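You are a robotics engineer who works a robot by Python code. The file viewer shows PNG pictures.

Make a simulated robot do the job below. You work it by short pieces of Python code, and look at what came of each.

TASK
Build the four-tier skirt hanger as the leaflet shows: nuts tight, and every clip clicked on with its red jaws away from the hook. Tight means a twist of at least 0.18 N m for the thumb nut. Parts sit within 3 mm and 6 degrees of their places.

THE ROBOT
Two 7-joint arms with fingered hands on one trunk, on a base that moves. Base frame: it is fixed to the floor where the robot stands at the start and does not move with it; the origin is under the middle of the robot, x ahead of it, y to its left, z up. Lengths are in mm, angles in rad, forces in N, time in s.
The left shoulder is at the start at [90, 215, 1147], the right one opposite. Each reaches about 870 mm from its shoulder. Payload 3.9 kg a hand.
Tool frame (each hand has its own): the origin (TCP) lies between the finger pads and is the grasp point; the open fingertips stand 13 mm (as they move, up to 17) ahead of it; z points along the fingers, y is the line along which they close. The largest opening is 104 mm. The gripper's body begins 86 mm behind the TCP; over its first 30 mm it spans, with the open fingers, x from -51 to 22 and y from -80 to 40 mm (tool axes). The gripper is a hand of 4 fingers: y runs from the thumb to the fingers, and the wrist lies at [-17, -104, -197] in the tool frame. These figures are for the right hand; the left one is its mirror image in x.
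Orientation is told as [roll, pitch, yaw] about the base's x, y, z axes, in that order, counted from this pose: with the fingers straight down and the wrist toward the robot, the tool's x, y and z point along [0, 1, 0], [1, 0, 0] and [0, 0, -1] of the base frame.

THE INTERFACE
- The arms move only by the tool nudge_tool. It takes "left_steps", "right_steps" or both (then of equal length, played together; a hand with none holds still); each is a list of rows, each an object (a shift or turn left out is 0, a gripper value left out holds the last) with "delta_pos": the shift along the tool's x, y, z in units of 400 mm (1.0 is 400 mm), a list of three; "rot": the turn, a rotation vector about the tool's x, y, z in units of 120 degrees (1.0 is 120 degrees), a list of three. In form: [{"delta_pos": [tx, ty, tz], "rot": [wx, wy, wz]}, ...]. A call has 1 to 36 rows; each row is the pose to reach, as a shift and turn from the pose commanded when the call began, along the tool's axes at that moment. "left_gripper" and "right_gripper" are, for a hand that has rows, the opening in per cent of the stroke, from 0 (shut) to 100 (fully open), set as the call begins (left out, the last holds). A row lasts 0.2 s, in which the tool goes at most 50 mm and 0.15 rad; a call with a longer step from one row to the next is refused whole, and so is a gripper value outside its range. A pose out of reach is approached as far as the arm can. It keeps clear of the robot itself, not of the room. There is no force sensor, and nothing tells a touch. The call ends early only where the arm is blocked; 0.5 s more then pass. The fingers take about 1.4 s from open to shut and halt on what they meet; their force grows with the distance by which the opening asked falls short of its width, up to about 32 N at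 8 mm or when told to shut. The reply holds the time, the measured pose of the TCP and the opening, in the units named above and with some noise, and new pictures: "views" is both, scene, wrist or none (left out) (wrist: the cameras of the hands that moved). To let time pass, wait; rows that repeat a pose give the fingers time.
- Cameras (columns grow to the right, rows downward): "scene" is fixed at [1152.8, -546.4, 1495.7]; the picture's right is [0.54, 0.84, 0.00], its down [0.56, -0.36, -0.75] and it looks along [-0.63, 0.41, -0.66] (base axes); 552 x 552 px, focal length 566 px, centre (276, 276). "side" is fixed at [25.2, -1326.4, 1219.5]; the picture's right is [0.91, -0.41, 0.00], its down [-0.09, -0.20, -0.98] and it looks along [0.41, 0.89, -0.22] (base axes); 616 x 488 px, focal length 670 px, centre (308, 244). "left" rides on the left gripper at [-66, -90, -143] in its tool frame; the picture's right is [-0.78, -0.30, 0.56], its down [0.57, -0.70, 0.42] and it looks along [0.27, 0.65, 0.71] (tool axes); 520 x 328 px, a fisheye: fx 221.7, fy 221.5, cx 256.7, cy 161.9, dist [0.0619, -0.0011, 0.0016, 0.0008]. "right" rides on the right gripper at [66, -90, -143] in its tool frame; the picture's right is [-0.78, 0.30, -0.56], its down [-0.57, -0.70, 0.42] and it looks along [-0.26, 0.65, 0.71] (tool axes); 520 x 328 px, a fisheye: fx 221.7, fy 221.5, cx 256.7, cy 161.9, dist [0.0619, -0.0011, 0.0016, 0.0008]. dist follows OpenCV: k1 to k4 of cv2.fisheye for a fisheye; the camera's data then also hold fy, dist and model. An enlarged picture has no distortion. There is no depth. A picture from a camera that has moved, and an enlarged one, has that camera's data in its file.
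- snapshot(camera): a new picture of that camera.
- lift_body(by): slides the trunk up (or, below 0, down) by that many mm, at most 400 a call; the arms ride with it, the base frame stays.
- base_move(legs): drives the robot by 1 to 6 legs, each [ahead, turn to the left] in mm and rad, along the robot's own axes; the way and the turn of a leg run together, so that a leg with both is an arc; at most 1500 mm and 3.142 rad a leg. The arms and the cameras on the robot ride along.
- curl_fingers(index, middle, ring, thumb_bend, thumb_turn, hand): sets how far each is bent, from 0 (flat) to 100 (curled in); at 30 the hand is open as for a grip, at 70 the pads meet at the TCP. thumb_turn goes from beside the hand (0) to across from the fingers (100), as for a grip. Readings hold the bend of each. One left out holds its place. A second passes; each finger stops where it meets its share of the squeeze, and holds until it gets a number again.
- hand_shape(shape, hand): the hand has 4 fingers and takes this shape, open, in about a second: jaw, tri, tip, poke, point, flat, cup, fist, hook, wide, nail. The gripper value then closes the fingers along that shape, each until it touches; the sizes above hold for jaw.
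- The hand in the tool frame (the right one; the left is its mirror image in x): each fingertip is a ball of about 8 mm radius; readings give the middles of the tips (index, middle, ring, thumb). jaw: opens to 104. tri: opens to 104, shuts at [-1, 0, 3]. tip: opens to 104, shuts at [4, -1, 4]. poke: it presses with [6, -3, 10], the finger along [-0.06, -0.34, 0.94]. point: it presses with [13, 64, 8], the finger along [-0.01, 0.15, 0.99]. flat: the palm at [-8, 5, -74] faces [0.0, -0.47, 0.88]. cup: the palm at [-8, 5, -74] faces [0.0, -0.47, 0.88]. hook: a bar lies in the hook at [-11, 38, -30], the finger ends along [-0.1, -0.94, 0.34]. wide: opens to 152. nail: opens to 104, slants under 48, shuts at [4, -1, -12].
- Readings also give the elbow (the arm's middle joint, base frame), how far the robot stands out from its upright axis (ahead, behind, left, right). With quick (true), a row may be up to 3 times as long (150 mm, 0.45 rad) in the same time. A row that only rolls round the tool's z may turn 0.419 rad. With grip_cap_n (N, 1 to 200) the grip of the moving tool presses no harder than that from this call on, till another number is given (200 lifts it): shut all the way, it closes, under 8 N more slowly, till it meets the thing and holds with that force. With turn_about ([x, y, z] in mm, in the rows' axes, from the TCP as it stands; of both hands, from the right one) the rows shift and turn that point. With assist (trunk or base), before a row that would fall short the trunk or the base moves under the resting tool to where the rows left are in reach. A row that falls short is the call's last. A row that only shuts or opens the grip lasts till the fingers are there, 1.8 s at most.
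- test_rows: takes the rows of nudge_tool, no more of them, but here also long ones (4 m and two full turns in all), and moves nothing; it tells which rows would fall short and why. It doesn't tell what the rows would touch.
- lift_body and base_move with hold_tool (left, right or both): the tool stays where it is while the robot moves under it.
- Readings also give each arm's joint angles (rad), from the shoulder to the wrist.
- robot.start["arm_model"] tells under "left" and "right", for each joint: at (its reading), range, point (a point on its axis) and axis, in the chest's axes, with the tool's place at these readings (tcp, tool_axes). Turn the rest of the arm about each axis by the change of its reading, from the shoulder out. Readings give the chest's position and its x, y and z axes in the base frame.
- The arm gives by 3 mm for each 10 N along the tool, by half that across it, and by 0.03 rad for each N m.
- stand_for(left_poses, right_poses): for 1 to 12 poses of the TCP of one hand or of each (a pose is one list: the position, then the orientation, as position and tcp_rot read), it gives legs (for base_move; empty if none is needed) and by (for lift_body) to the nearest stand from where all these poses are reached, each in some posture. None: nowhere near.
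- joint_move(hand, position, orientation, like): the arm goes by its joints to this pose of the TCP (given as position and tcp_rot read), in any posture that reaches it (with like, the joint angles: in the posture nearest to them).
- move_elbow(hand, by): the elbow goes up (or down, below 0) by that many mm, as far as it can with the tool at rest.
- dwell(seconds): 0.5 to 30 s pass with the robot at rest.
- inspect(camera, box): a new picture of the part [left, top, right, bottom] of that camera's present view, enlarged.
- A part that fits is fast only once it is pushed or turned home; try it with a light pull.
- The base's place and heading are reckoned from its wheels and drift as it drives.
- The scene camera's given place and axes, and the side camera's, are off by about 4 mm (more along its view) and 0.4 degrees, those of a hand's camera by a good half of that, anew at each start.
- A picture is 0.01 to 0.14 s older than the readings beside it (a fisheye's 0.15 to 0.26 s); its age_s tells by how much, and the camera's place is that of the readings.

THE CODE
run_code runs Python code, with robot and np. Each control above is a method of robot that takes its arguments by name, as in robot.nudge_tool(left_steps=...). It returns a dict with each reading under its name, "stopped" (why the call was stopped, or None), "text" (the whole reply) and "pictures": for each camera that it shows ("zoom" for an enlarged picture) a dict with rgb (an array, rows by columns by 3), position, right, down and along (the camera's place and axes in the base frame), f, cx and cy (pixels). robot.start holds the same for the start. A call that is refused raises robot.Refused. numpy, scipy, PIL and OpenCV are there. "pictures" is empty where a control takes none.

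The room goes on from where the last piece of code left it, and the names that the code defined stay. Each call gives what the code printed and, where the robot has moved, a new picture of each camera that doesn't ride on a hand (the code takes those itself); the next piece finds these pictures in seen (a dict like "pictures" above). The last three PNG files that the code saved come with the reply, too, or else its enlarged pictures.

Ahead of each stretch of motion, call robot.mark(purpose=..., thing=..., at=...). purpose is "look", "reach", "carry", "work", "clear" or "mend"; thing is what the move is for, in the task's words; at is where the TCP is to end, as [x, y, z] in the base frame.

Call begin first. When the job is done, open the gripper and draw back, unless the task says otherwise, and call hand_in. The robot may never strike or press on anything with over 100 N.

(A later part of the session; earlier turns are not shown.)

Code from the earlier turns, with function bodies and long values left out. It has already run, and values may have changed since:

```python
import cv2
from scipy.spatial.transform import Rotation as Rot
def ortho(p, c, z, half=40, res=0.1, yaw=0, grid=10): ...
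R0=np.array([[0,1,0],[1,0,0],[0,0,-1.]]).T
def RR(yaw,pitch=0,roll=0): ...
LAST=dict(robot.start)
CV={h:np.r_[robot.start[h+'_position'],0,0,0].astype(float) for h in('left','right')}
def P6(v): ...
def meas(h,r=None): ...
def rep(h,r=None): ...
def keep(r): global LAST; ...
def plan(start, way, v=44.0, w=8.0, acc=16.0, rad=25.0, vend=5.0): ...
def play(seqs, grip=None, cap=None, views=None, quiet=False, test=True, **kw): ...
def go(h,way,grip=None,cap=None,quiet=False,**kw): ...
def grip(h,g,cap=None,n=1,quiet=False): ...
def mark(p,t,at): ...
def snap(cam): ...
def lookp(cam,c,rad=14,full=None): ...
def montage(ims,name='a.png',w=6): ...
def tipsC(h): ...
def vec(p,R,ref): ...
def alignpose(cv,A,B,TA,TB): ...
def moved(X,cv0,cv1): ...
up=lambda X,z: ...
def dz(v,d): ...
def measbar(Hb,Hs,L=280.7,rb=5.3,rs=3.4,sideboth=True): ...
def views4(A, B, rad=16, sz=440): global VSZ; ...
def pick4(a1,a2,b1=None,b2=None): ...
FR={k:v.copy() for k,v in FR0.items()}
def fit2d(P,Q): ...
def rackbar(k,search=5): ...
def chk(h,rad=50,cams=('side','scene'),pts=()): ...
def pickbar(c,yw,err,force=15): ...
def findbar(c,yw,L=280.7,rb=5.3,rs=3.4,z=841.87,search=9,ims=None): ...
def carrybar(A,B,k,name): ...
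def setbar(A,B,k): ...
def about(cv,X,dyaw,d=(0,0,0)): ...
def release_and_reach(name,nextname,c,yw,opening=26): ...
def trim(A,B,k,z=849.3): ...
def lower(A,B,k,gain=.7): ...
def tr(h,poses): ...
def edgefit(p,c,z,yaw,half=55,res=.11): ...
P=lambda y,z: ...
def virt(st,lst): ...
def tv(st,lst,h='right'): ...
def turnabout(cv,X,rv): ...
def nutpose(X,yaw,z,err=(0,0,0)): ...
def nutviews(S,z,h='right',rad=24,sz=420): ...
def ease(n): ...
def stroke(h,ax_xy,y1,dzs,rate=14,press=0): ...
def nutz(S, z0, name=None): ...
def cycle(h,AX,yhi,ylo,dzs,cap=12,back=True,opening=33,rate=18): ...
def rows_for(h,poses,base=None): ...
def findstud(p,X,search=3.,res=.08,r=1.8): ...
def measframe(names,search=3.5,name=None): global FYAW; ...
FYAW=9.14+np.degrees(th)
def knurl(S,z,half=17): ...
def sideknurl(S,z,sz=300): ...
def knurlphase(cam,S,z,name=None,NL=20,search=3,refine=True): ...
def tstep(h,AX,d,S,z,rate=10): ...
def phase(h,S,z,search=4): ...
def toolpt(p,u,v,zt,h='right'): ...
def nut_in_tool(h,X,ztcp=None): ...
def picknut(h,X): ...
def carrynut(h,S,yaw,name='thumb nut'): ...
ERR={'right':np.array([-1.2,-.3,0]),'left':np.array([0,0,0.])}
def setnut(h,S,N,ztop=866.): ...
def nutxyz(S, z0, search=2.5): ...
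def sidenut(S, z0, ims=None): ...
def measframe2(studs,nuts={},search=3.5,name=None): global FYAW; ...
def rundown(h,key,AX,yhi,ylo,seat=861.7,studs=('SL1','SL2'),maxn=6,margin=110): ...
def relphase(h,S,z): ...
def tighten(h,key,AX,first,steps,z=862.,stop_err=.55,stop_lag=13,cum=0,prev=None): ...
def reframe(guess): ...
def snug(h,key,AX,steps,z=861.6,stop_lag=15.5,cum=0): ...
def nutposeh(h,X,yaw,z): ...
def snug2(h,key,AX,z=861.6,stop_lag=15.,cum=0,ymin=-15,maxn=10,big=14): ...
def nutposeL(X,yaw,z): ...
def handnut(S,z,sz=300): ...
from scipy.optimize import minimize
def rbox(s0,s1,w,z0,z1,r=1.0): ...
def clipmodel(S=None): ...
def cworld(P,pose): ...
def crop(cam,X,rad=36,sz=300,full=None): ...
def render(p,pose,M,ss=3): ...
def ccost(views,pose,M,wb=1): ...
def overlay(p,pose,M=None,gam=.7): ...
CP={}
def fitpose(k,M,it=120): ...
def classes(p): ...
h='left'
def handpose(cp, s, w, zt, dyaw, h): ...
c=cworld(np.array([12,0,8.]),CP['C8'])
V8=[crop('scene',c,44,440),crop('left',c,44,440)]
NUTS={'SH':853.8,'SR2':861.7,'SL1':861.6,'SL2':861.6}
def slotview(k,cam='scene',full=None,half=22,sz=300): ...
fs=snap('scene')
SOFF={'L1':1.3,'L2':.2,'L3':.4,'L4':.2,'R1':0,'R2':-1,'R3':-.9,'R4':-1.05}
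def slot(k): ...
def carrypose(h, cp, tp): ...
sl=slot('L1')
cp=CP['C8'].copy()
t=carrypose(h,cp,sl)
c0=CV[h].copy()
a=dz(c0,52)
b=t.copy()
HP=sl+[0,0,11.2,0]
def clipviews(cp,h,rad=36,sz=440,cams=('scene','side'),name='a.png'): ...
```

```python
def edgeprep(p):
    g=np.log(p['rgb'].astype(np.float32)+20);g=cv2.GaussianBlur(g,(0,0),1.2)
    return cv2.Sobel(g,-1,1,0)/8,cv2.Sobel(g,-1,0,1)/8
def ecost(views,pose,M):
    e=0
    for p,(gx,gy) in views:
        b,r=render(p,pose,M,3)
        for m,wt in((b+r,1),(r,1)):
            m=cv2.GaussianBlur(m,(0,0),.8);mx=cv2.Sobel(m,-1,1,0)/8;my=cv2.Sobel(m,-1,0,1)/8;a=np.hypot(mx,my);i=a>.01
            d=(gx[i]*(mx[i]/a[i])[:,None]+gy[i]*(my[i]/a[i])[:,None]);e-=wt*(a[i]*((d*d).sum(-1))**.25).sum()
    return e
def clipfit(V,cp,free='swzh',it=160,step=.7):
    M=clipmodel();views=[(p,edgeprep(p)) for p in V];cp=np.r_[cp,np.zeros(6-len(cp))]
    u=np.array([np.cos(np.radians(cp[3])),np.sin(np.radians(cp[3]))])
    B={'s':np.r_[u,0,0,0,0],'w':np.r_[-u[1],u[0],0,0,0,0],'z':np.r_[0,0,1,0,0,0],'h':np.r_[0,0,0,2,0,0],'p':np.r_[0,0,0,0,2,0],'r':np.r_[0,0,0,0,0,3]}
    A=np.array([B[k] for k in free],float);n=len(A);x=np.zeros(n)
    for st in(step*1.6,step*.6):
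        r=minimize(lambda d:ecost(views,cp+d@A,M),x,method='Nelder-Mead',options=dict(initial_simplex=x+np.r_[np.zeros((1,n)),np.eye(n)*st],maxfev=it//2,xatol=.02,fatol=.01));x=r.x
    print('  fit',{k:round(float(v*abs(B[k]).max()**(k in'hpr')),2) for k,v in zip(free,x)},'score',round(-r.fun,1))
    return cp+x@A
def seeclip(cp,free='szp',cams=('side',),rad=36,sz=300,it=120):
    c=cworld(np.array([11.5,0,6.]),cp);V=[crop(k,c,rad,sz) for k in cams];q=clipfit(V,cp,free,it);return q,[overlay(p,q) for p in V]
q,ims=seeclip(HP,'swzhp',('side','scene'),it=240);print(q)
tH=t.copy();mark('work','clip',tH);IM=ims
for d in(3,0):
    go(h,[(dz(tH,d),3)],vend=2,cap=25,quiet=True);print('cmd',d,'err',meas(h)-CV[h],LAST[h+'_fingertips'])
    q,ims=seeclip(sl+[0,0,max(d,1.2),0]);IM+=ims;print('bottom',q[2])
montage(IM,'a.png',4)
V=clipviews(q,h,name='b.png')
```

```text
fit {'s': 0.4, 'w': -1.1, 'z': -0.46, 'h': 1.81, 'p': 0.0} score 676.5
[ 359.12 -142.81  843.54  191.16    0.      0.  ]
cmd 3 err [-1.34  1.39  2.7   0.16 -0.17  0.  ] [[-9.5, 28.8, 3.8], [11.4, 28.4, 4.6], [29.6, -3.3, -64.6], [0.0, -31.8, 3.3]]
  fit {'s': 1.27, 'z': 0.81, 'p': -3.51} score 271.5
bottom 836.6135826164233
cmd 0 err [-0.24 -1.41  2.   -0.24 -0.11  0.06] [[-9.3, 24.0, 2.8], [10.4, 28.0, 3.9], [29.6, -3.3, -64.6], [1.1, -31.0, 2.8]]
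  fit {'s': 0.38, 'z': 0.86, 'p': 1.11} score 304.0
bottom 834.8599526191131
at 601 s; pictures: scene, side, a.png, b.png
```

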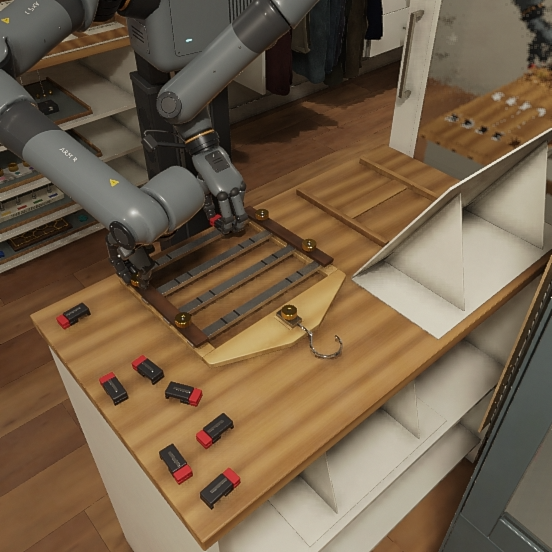

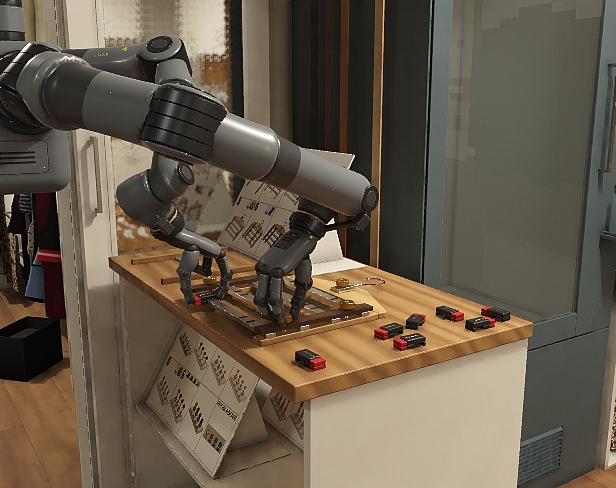

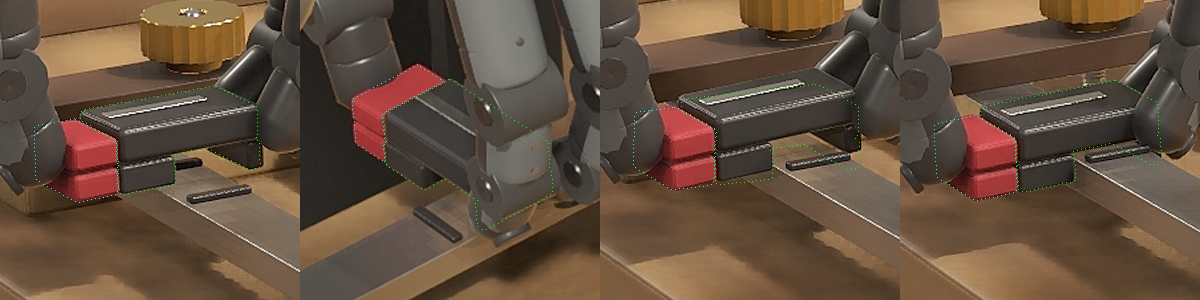

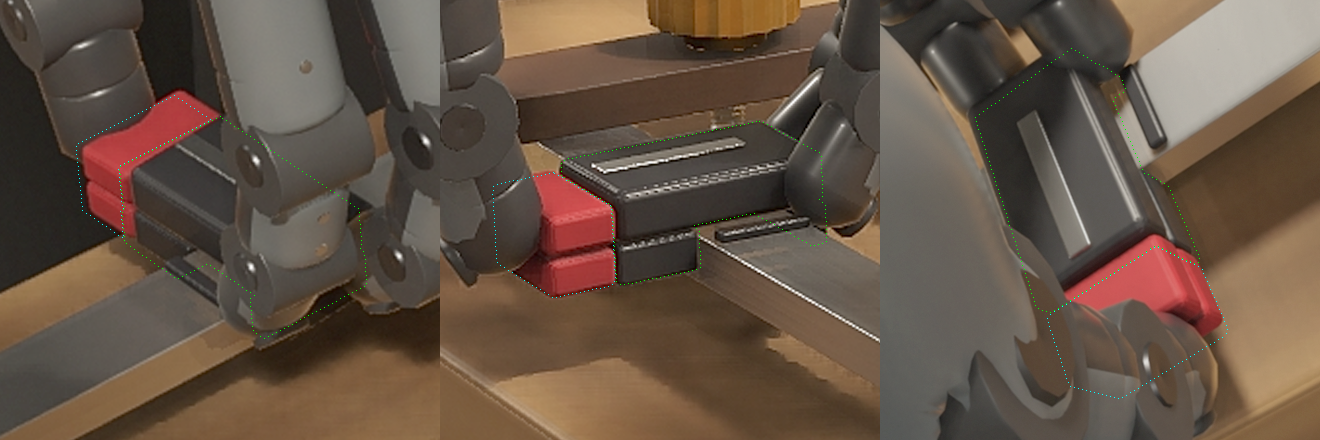

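```python
measframe2((),NUTS);sl=slot('L1')
q,ims=seeclip(sl+[1,1,1.5,0],'swzhpr',('side','scene'),it=500,sz=400);print(q-np.r_[sl,0,0])
V=clipviews(q,h,rad=30,sz=500,name='b.png');rep(h)
```

```text
frame yaw 9.28 moved [0.3 0.1] [0.09 0.36] resid 0.53
  fit {'s': 1.62, 'w': -1.07, 'z': -0.14, 'h': 1.7, 'p': 0.23, 'r': -1.79} score 778.4
[-0.77  1.79  1.36  1.7   0.23 -1.79]
left t 600.9 meas [ 348.8  -147.7   848.9     9.11   -0.11    0.06] err [-0.24 -1.41  2.   -0.24 -0.11  0.06] open 38.1 stopped None
   tips [[-9.3, 24.0, 2.8], [10.4, 28.0, 3.9], [29.6, -3.3, -64.6], [1.1, -31.0, 2.8]] bend [58.0, 54.0, 100.0, 59.0, 100.0] q [1.868, -0.023, -1.855, 1.627, -1.979, 1.3, -0.798] elbow [348.1, 81.8, 1278.4] chest [-1.0, -0.0, 1222.8]
at 601 s; pictures: b.png
```

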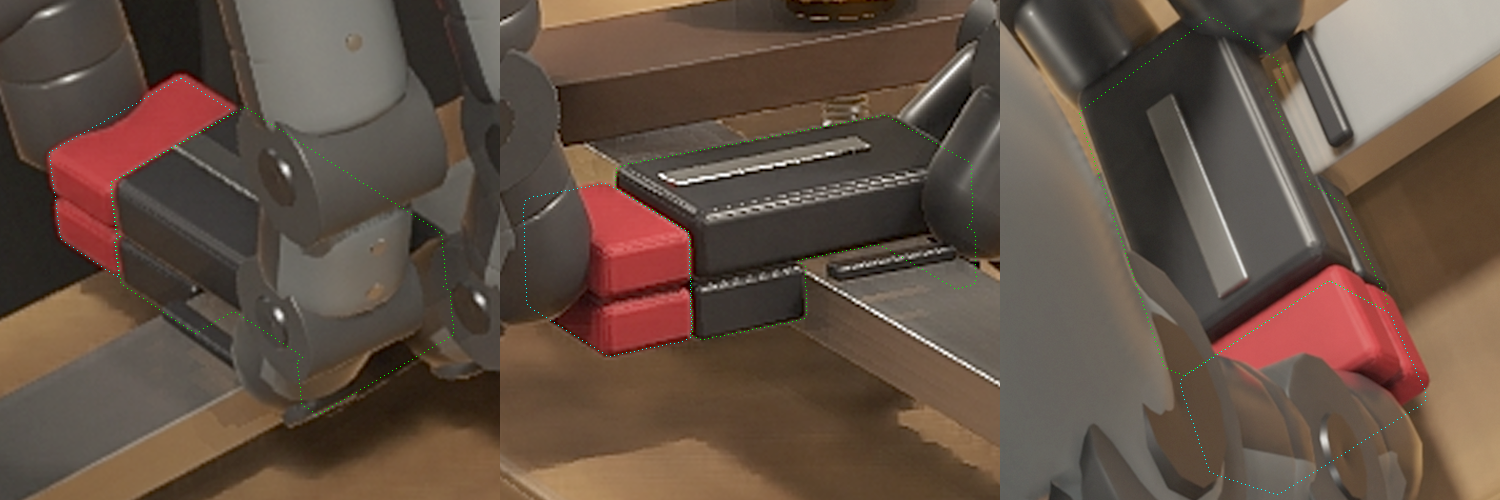

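```python
ub=np.array([-np.sin(np.radians(FYAW)),np.cos(np.radians(FYAW)),0,0,0,0])
t2=tH-2.2*ub
go(h,[(dz(tH,1.2)-.4*ub,2),(dz(t2,1.2),2),(dz(t2,-1),2)],rad=.6,vend=1.5,cap=18)
measframe2((),NUTS);sl=slot('L1')
q,ims=seeclip(sl+[0,.5,.7,0],'swzhpr',('side','scene'),it=500,sz=400);print(q-np.r_[sl,0,0])
V=clipviews(q,h,rad=30,sz=500,name='b.png')
```

```text
left t 601.8 meas [ 349.   -148.2   848.6     9.11    0.06    0.23] err [-0.4   0.27  2.7  -0.24  0.06  0.23] open 38.7 stopped None
   tips [[-9.0, 25.0, 3.0], [10.4, 28.0, 3.9], [29.6, -3.3, -64.6], [1.1, -31.0, 2.8]] bend [57.0, 54.0, 100.0, 59.0, 100.0] q [1.81, -0.026, -1.845, 1.609, -2.023, 1.328, -0.815] elbow [349.0, 85.0, 1270.7] chest [0.7, 0.4, 1230.9]
frame yaw 9.37 moved [-0.07  0.1 ] [ 0.19 -0.23] resid 0.08
  fit {'s': 0.6, 'w': -2.15, 'z': 0.22, 'h': 3.01, 'p': -0.75, 'r': -2.71} score 785.2
[-0.94  2.52  0.92  3.01 -0.75 -2.71]
at 602 s; pictures: scene, side, b.png
```

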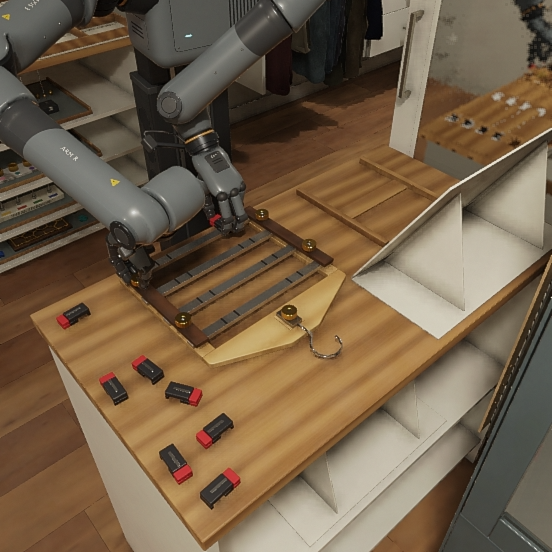

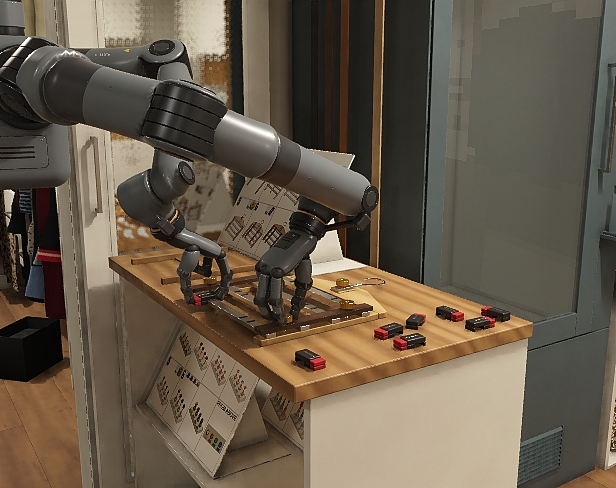

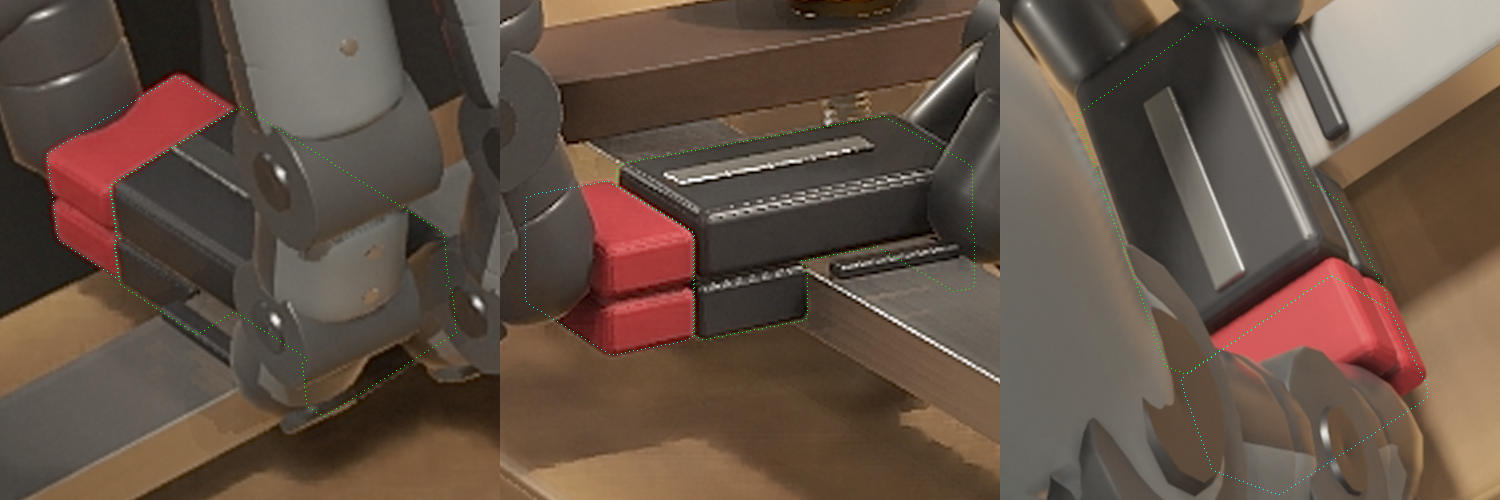

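```python
mark('mend','clip',dz(tH,20))
c0=CV[h].copy();t3=tH+2*ub;t3[2]=867
play({h:[dz(c0,1.5),dz(c0,2.5)]+list(plan(dz(c0,2.5),[(t3,8)]))},grip=54)
measframe2((),NUTS);sl=slot('L1')
q,ims=seeclip(sl+[0,2,1,0],'swzhpr',('side','scene'),it=500,sz=400);print(q-np.r_[sl,0,0])
V=clipviews(q,h,rad=30,sz=500,name='b.png')
```

```text
left t 603.3 meas [ 347.7  -144.    866.8     9.45    0.11    0.06] err [-1.02  0.32 -0.2   0.1   0.11  0.06] open 56.3 stopped None
   tips [[-9.4, 35.3, 2.6], [10.8, 35.6, 4.5], [29.5, -7.3, -55.4], [0.3, -38.5, 2.9]] bend [49.0, 48.0, 95.0, 49.0, 100.0] q [1.843, 0.019, -1.817, 1.662, -1.998, 1.344, -0.817] elbow [353.5, 94.1, 1288.1] chest [1.1, -0.0, 1230.4]
frame yaw 9.35 moved [-0.04 -0.  ] [-0.11  0.08] resid 0.15
  fit {'s': 0.57, 'w': -4.34, 'z': 1.0, 'h': 0.25, 'p': 7.29, 'r': -5.41} score 962.0
[-1.27  6.19  2.    0.25  7.29 -5.41]
at 603 s; pictures: scene, side, b.png
```

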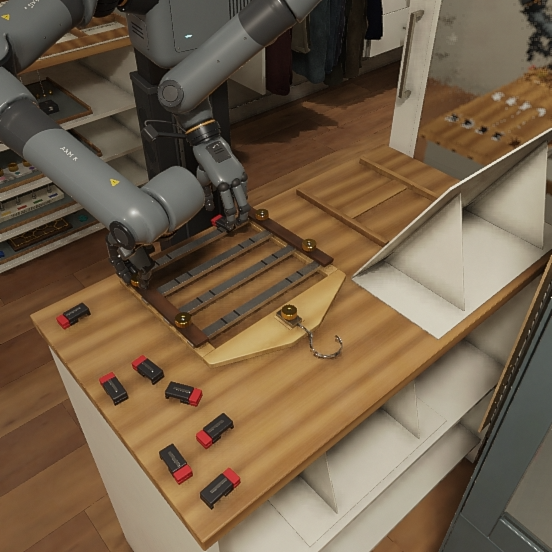

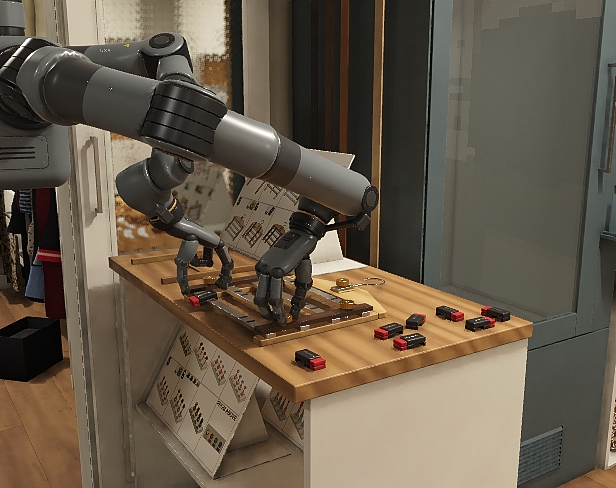

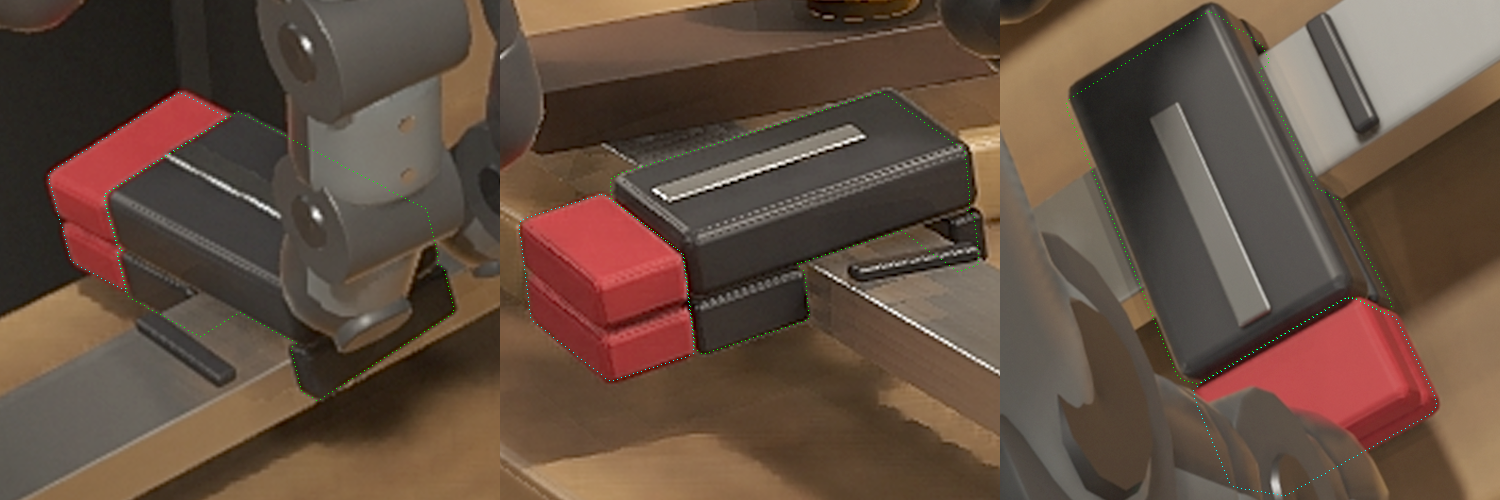

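```python
ua=np.array([np.cos(np.radians(FYAW)),np.sin(np.radians(FYAW)),0,0,0,0])
base=np.r_[sl[:3]-ERR[h],FYAW,0,0]
p1=base-1.0*ua+4.6*ub;p1[2]=868.5
go(h,[(p1,4)],grip=0,cap=30,quiet=True);grip(h,0,cap=30)
print(tipsC(h))
chk(h,30)
```

```text
left t 605.1 meas [ 358.4  -139.3   868.6     9.45    0.11    0.06] err [-0.35 -0.06  0.1   0.11  0.11  0.06] open 3.9 stopped None
   tips [[-6.5, 5.2, 3.9], [11.1, 7.5, 5.4], [30.4, -7.4, -53.4], [0.0, -15.5, 2.0]] bend [70.0, 70.0, 95.0, 65.0, 100.0] q [1.845, 0.045, -1.826, 1.665, -2.0, 1.326, -0.834] elbow [354.2, 101.5, 1290.8] chest [1.1, -0.1, 1230.4]
[[ 364.94 -144.81  864.6 ]
 [ 364.35 -127.07  863.1 ]
 [ 346.52 -110.45  921.9 ]
 [ 343.46 -141.76  866.5 ]]
at 605 s; pictures: scene, side, a.png, b.png
```

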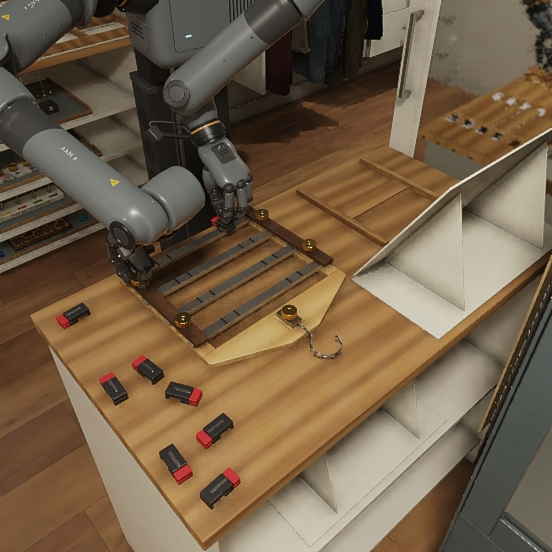

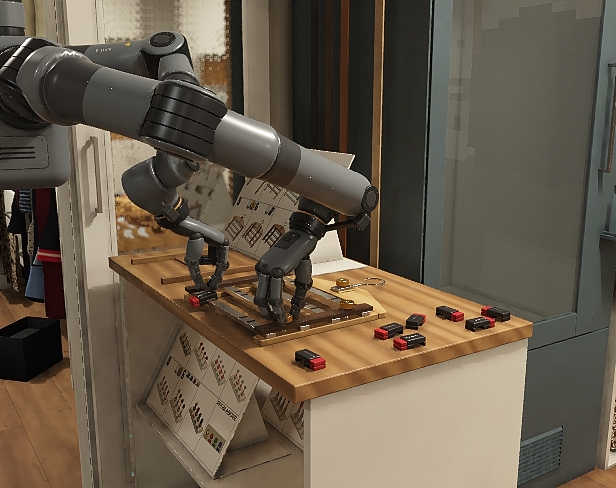

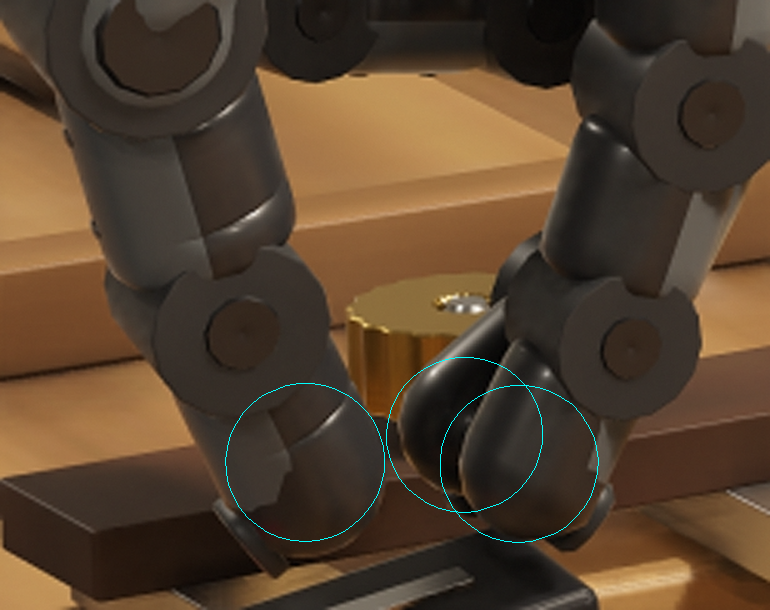

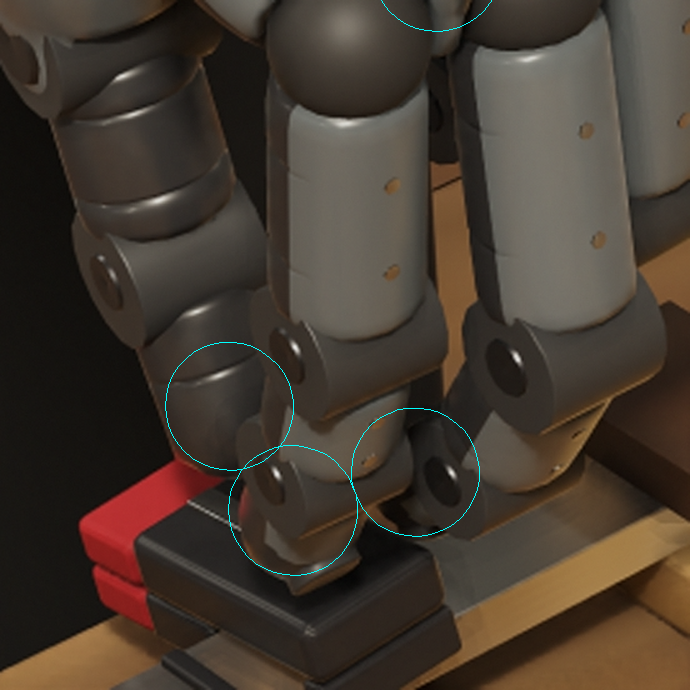

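```python
p2=base+.5*ua+4.4*ub;p2[2]=861.2
p3=p2-7.2*ub;p3[2]=860.6
go(h,[(p2,3),(p3,2.2)],rad=.8,vend=1.5)
measframe2((),NUTS);sl=slot('L1')
q,ims=seeclip(sl+[0,1.5,.7,0],'swzhpr',('side','scene'),it=500,sz=400);print(q-np.r_[sl,0,0])
V=clipviews(q,h,rad=30,sz=500,name='b.png')
```

```text
left t 606.8 meas [ 360.   -146.4   861.2     9.45    0.11    0.06] err [-1.43 -0.1   0.6   0.11  0.11  0.06] open 0.0 stopped None
   tips [[-7.0, 4.8, 4.1], [11.2, -0.1, 1.9], [29.7, -6.3, -62.7], [0.7, -1.9, 0.9]] bend [71.0, 72.0, 100.0, 74.0, 100.0] q [1.831, 0.019, -1.831, 1.623, -2.004, 1.319, -0.846] elbow [353.7, 96.0, 1283.0] chest [1.1, -0.1, 1230.4]
frame yaw 9.38 moved [-0.03 -0.01] [ 0.08 -0.15] resid 0.09
  fit {'s': 1.12, 'w': -3.67, 'z': -1.34, 'h': 0.3, 'p': -1.49, 'r': 3.31} score 702.7
[-1.71  4.94 -0.64  0.3  -1.49  3.31]
at 607 s; pictures: scene, side, b.png
```

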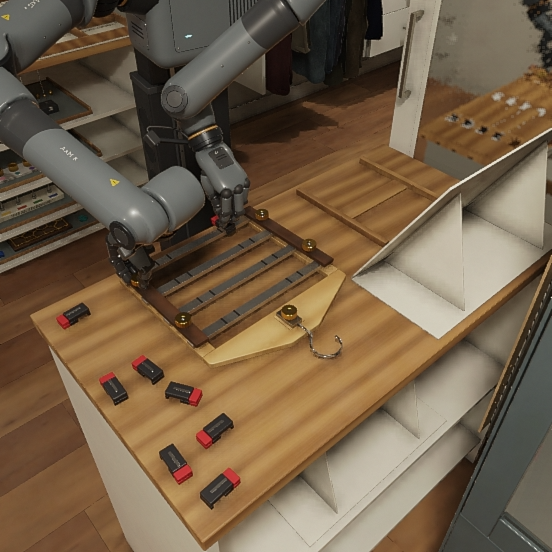

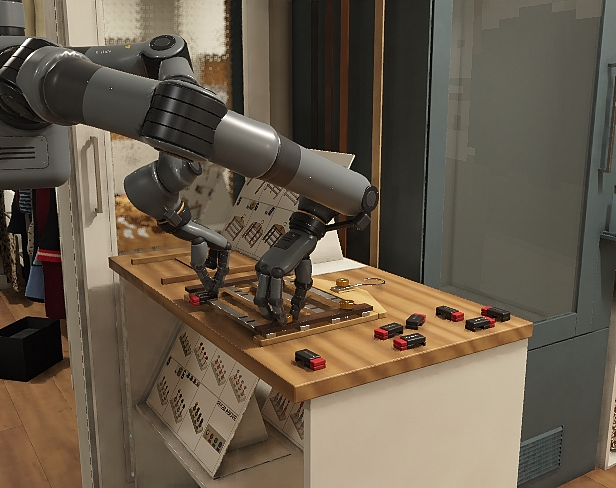

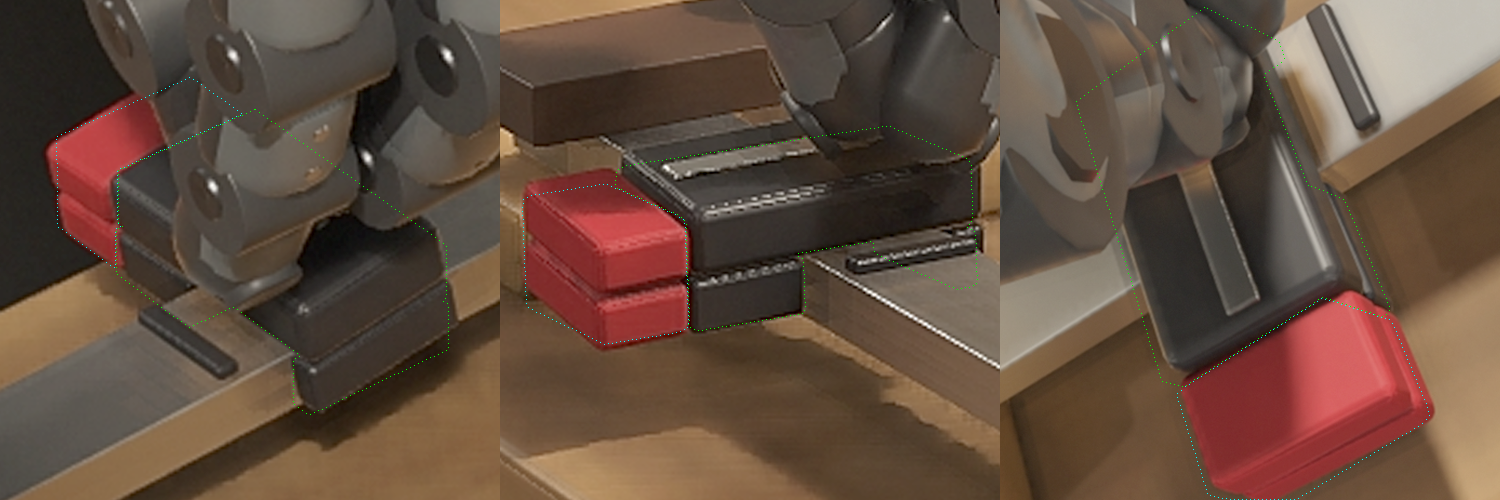

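```python
p4=base-11.5*ua+10*ub;p4[2]=870;p4[3]=FYAW+8.7
mark('mend','clip',dz(p4,-23))
c0=CV[h].copy();go(h,[(dz(c0,8),5),(p4,8)],rad=3,quiet=True)
keep(robot.hand_shape(shape='tip',hand=h));rep(h)
grip(h,58,cap=12)
measframe2((),NUTS);sl=slot('L1')
q,ims=seeclip(np.r_[sl+[-1,5.5,2,0],7,-5],'swzhpr',('side','scene'),it=500,sz=400);print(q-np.r_[sl,0,0])
V=clipviews(q,h,rad=45,sz=500,name='b.png')
```

```text
left t 609.8 meas [ 346.6  -135.3   869.7    18.28    0.17    0.  ] err [-0.92  0.32 -0.3   0.2   0.17  0.  ] open 93.1 stopped None
   tips [[-11.9, 53.8, 4.6], [10.8, -5.3, -43.9], [29.7, -5.9, -56.3], [0.2, -57.0, 2.3]] bend [34.0, 92.0, 96.0, 36.0, 98.0] q [1.829, 0.012, -1.806, 1.637, -1.939, 1.415, -0.726] elbow [351.9, 88.7, 1282.4] chest [1.1, -0.1, 1230.4]
left t 610.9 meas [ 346.6  -135.3   869.7    18.28    0.17    0.  ] err [-0.92  0.32 -0.3   0.2   0.17  0.  ] open 58.1 stopped None
   tips [[-9.6, 34.6, 4.4], [11.5, -2.7, -46.1], [29.5, -6.5, -54.5], [-0.3, -35.6, 3.5]] bend [49.0, 93.0, 95.0, 47.0, 100.0] q [1.829, 0.012, -1.806, 1.637, -1.939, 1.415, -0.726] elbow [351.9, 88.7, 1282.4] chest [1.1, -0.1, 1230.4]
frame yaw 9.22 moved [ 0.52 -0.54] [0.01 0.12] resid 0.38
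  fit {'s': 0.61, 'w': -0.34, 'z': 0.04, 'h': -0.12, 'p': 0.35, 'r': -0.25} score 973.7
[-1.65  5.74  2.04 -0.12  7.35 -5.25]
at 611 s; pictures: scene, side, b.png
```

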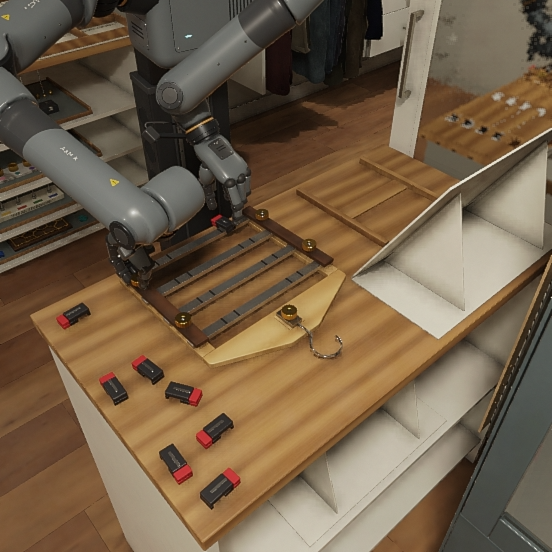

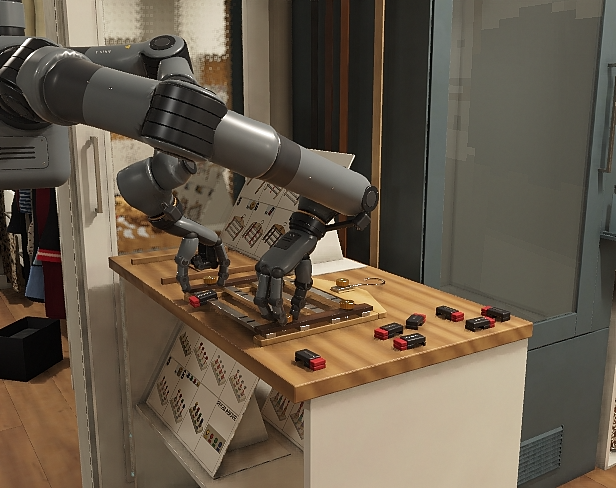

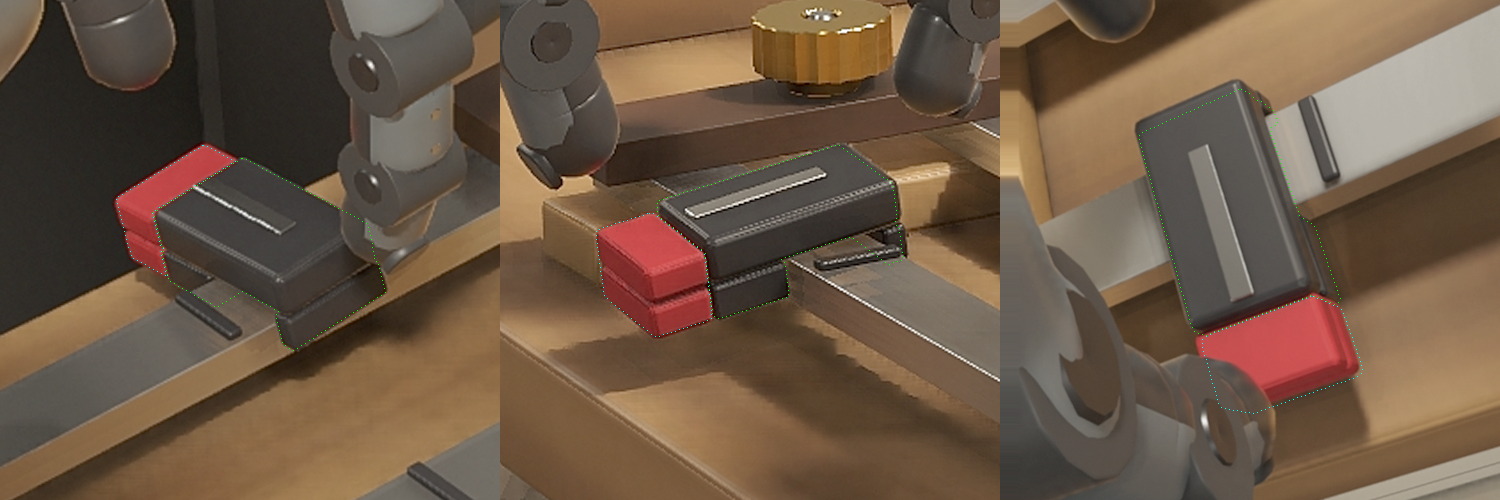

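```python
def Rclip(cp):
    cp=np.r_[cp,np.zeros(6-len(cp))];return Rot.from_euler('xyz',[cp[5],cp[4],cp[3]],degrees=True).as_matrix()
def tovec(p,R,yref):
    a=Rot.from_matrix(R@R0.T).as_euler('xyz',degrees=True);return np.r_[p,a[2]+360*round((yref-a[2])/360),a[1],a[0]]
def grasp(h,cp,g,dyaw,tp,yref):
    # the tool's point tp goes to the clip's point g; hand yaw = heading+dyaw
    Rc=Rclip(cp);R=Rc@RR(dyaw);return tovec(np.array(cp[:3])+Rc@np.array(g,float)-R@np.array(tp,float)-ERR[h],R,yref)
def shift_to(h,cp,tp,cv=None):
    # hand pose that takes the held clip from pose cp to pose tp
    cv=CV[h] if cv is None else cv;p,R=P6(cv);D=Rclip(tp)@Rclip(cp).T
    return tovec(np.array(tp[:3])+D@(p+ERR[h]-np.array(cp[:3]))-ERR[h],D@R,cv[3]+(tp[3]-cp[3]+180)%360-180)
g1=grasp(h,q,(11.5,0,10.2),188.2,(-4.7,-.8,3.8),20);print(g1)
go(h,[(dz(g1,12),8),(g1,5)],rad=3,vend=3,quiet=True);grip(h,0,cap=20)
q1,ims=seeclip(q,'swzhpr',('side','scene'),it=400,sz=400)
lev=np.r_[sl,0,0];mid=lev+5.5*ub;mid[2]+=3.0;end=lev.copy();end[2]+=3.0
go(h,[(shift_to(h,q1,mid),2),(shift_to(h,q1,end),2.5)],rad=.7,vend=1.5,w=3)
measframe2((),NUTS);sl=slot('L1')
q,ims=seeclip(end,'swzhpr',('side','scene'),it=500,sz=400);print(q-np.r_[sl,0,0])
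V=clipviews(q,h,rad=36,sz=500,name='b.png')
```

```text
[ 345.89 -136.48  847.65   17.35   -8.02    4.15]
left t 614.3 meas [ 345.   -135.3   848.5    17.53   -8.14    3.9 ] err [-0.89  1.18  0.85  0.18 -0.12 -0.25] open 45.0 stopped None
   tips [[-8.7, 27.6, 4.4], [10.9, -3.2, -47.4], [30.0, -8.1, -56.0], [0.8, -32.4, 1.6]] bend [54.0, 94.0, 96.0, 51.0, 100.0] q [1.641, -0.098, -1.77, 1.531, -2.149, 1.665, -0.78] elbow [346.8, 81.0, 1221.8] chest [0.3, 0.3, 1230.8]
  fit {'s': -0.02, 'w': -0.1, 'z': 0.29, 'h': -0.24, 'p': 0.2, 'r': -0.96} score 830.7
left t 629.8 meas [ 346.5  -140.1   849.2    17.93    0.23   -1.15] err [-2.52  0.54 -0.29  0.3  -0.13 -0.26] open 40.8 stopped None
   tips [[-8.7, 27.6, 4.4], [11.1, -2.2, -57.6], [30.2, -3.8, -64.8], [0.0, -30.8, 3.7]] bend [54.0, 100.0, 100.0, 58.0, 100.0] q [1.459, 0.072, -1.632, 1.639, -2.292, 1.649, -0.873] elbow [364.1, 137.8, 1185.7] chest [-0.1, -1.0, 1228.1]
frame yaw 9.33 moved [-0.18  0.65] [0.17 0.2 ] resid 0.54
  fit {'s': 0.33, 'w': -0.52, 'z': 0.04, 'h': 0.24, 'p': 0.3, 'r': -1.43} score 835.8
[-0.17  0.32  3.04  0.13  0.3  -1.43]
at 630 s; pictures: scene, side, b.png
```

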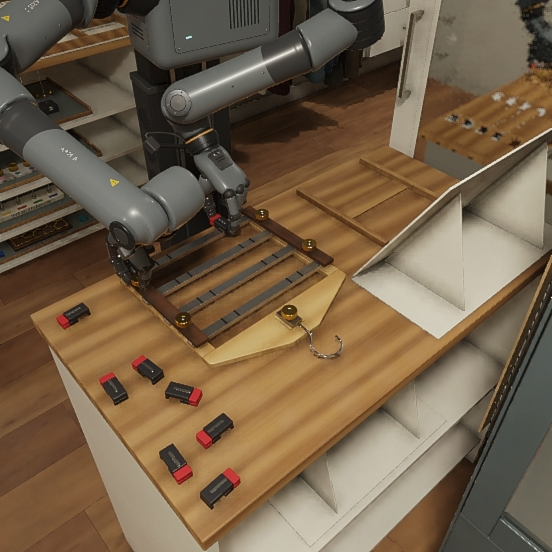

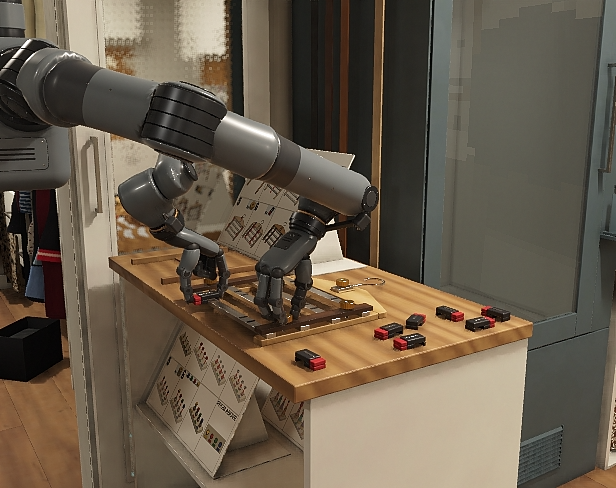

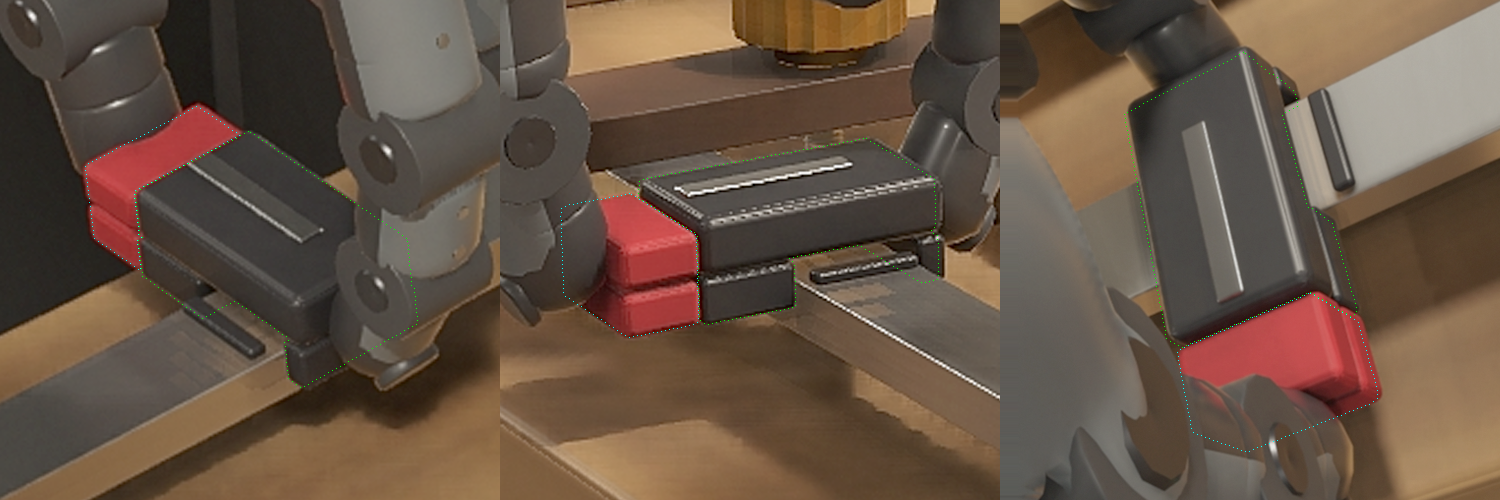

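```python
home=np.r_[sl,0,0];tH=CV[h]+np.r_[(home-q)[:3]*[.7,.7,1],0,0,0]
mark('work','clip',tH);IM=[]
for d in(.7,-1.5,-4):
    go(h,[(dz(tH,d),3)],vend=2,quiet=True);print('cmd',d,'err',meas(h)-CV[h],LAST[h+'_fingertips'][::3])
    q,ims=seeclip(dz(home,1),'swzhpr',('side','scene'),it=300);IM+=ims;print('  pose',q-home)
montage(IM,'a.png',6)
V=clipviews(q,h,rad=32,sz=500,name='b.png')
```

```text
cmd 0.7 err [-1.64  0.27  1.15  0.19 -0.13 -0.26] [[-8.7, 27.6, 4.4], [-0.4, -32.0, 2.6]]
  fit {'s': 0.15, 'w': -0.44, 'z': 0.72, 'h': 0.19, 'p': -0.0, 'r': -0.53} score 642.4
  pose [-0.22  0.41  1.72  0.19 -0.   -0.53]
cmd -1.5 err [-1.34  1.97  2.15  0.24 -0.13 -0.2 ] [[-8.7, 27.6, 4.4], [-0.4, -32.0, 2.6]]
  fit {'s': -0.02, 'w': 0.07, 'z': -0.25, 'h': 0.08, 'p': 0.3, 'r': -0.21} score 634.8
  pose [ 0.03 -0.06  0.75  0.08  0.3  -0.21]
cmd -4 err [-0.84  0.07  4.05  0.3  -0.13 -0.2 ] [[-8.8, 27.2, 3.8], [-0.4, -32.0, 2.6]]
  fit {'s': 0.37, 'w': 0.18, 'z': -1.03, 'h': -0.04, 'p': 0.51, 'r': 0.34} score 625.0
  pose [-0.34 -0.24 -0.03 -0.04  0.51  0.34]
at 631 s; pictures: scene, side, a.png, b.png
```

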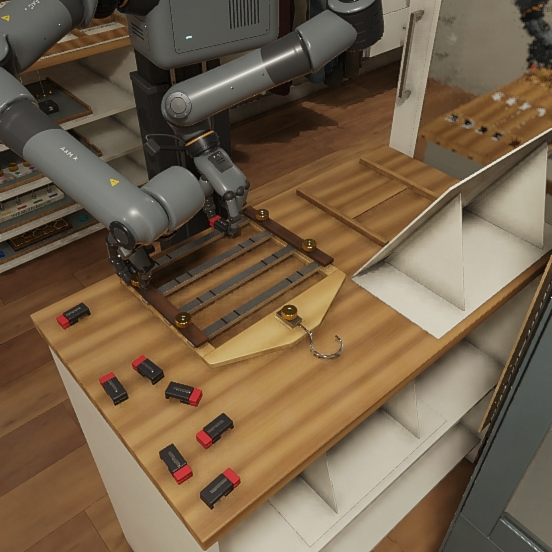

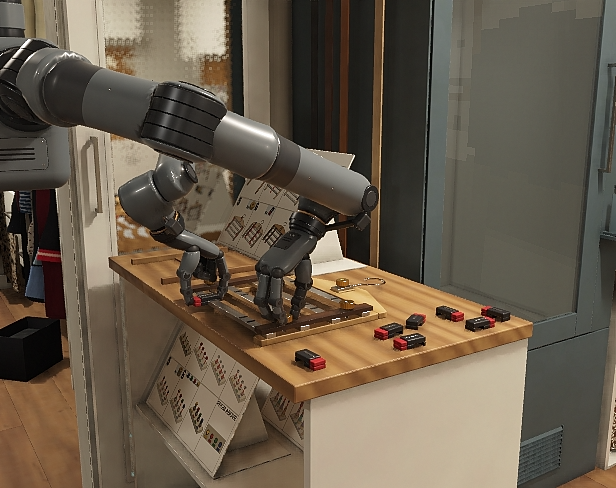

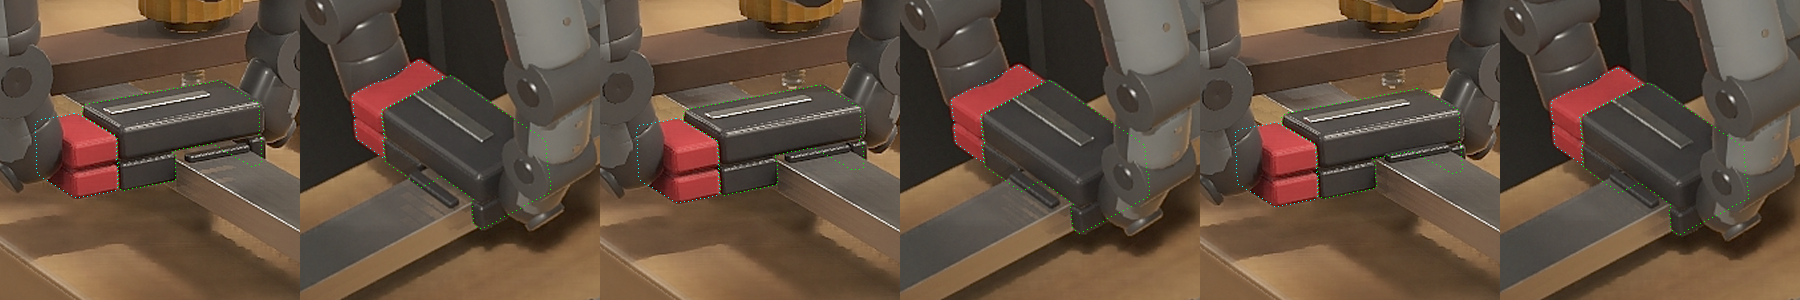

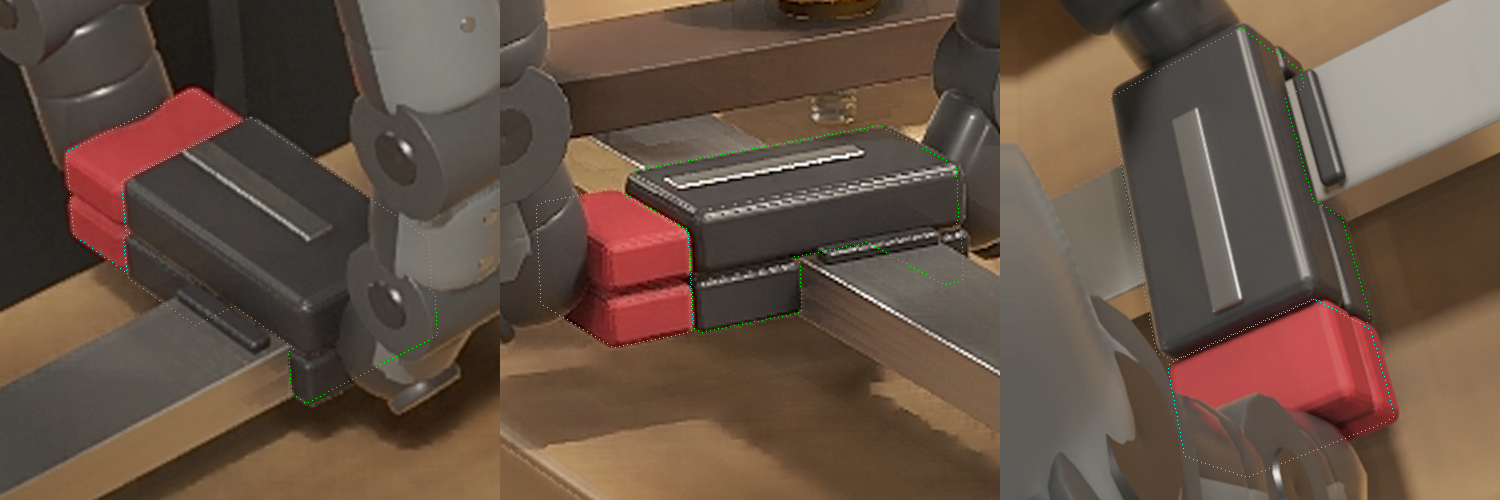

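```python
go(h,[(dz(tH,3),3)],vend=2,quiet=True);print('err',meas(h)-CV[h],LAST[h+'_fingertips'][::3])
q,ims=seeclip(dz(home,2),'swzhpr',('side','scene'),it=300);print('  pose',q-home)
print(sidenut(FR['SL1'],863.))
V=clipviews(q,h,rad=40,sz=500,name='b.png')
```

```text
err [-0.94  1.87 -1.25  0.13  0.05 -0.03] [[-8.8, 27.2, 3.8], [-0.4, -32.0, 2.6]]
  fit {'s': -0.11, 'w': -0.48, 'z': -1.8, 'h': 0.04, 'p': -0.29, 'r': 0.65} score 625.2
  pose [ 0.03  0.49  0.2   0.04 -0.29  0.65]
(np.float64(862.25), np.float64(0.7))
at 632 s; pictures: scene, side, b.png
```

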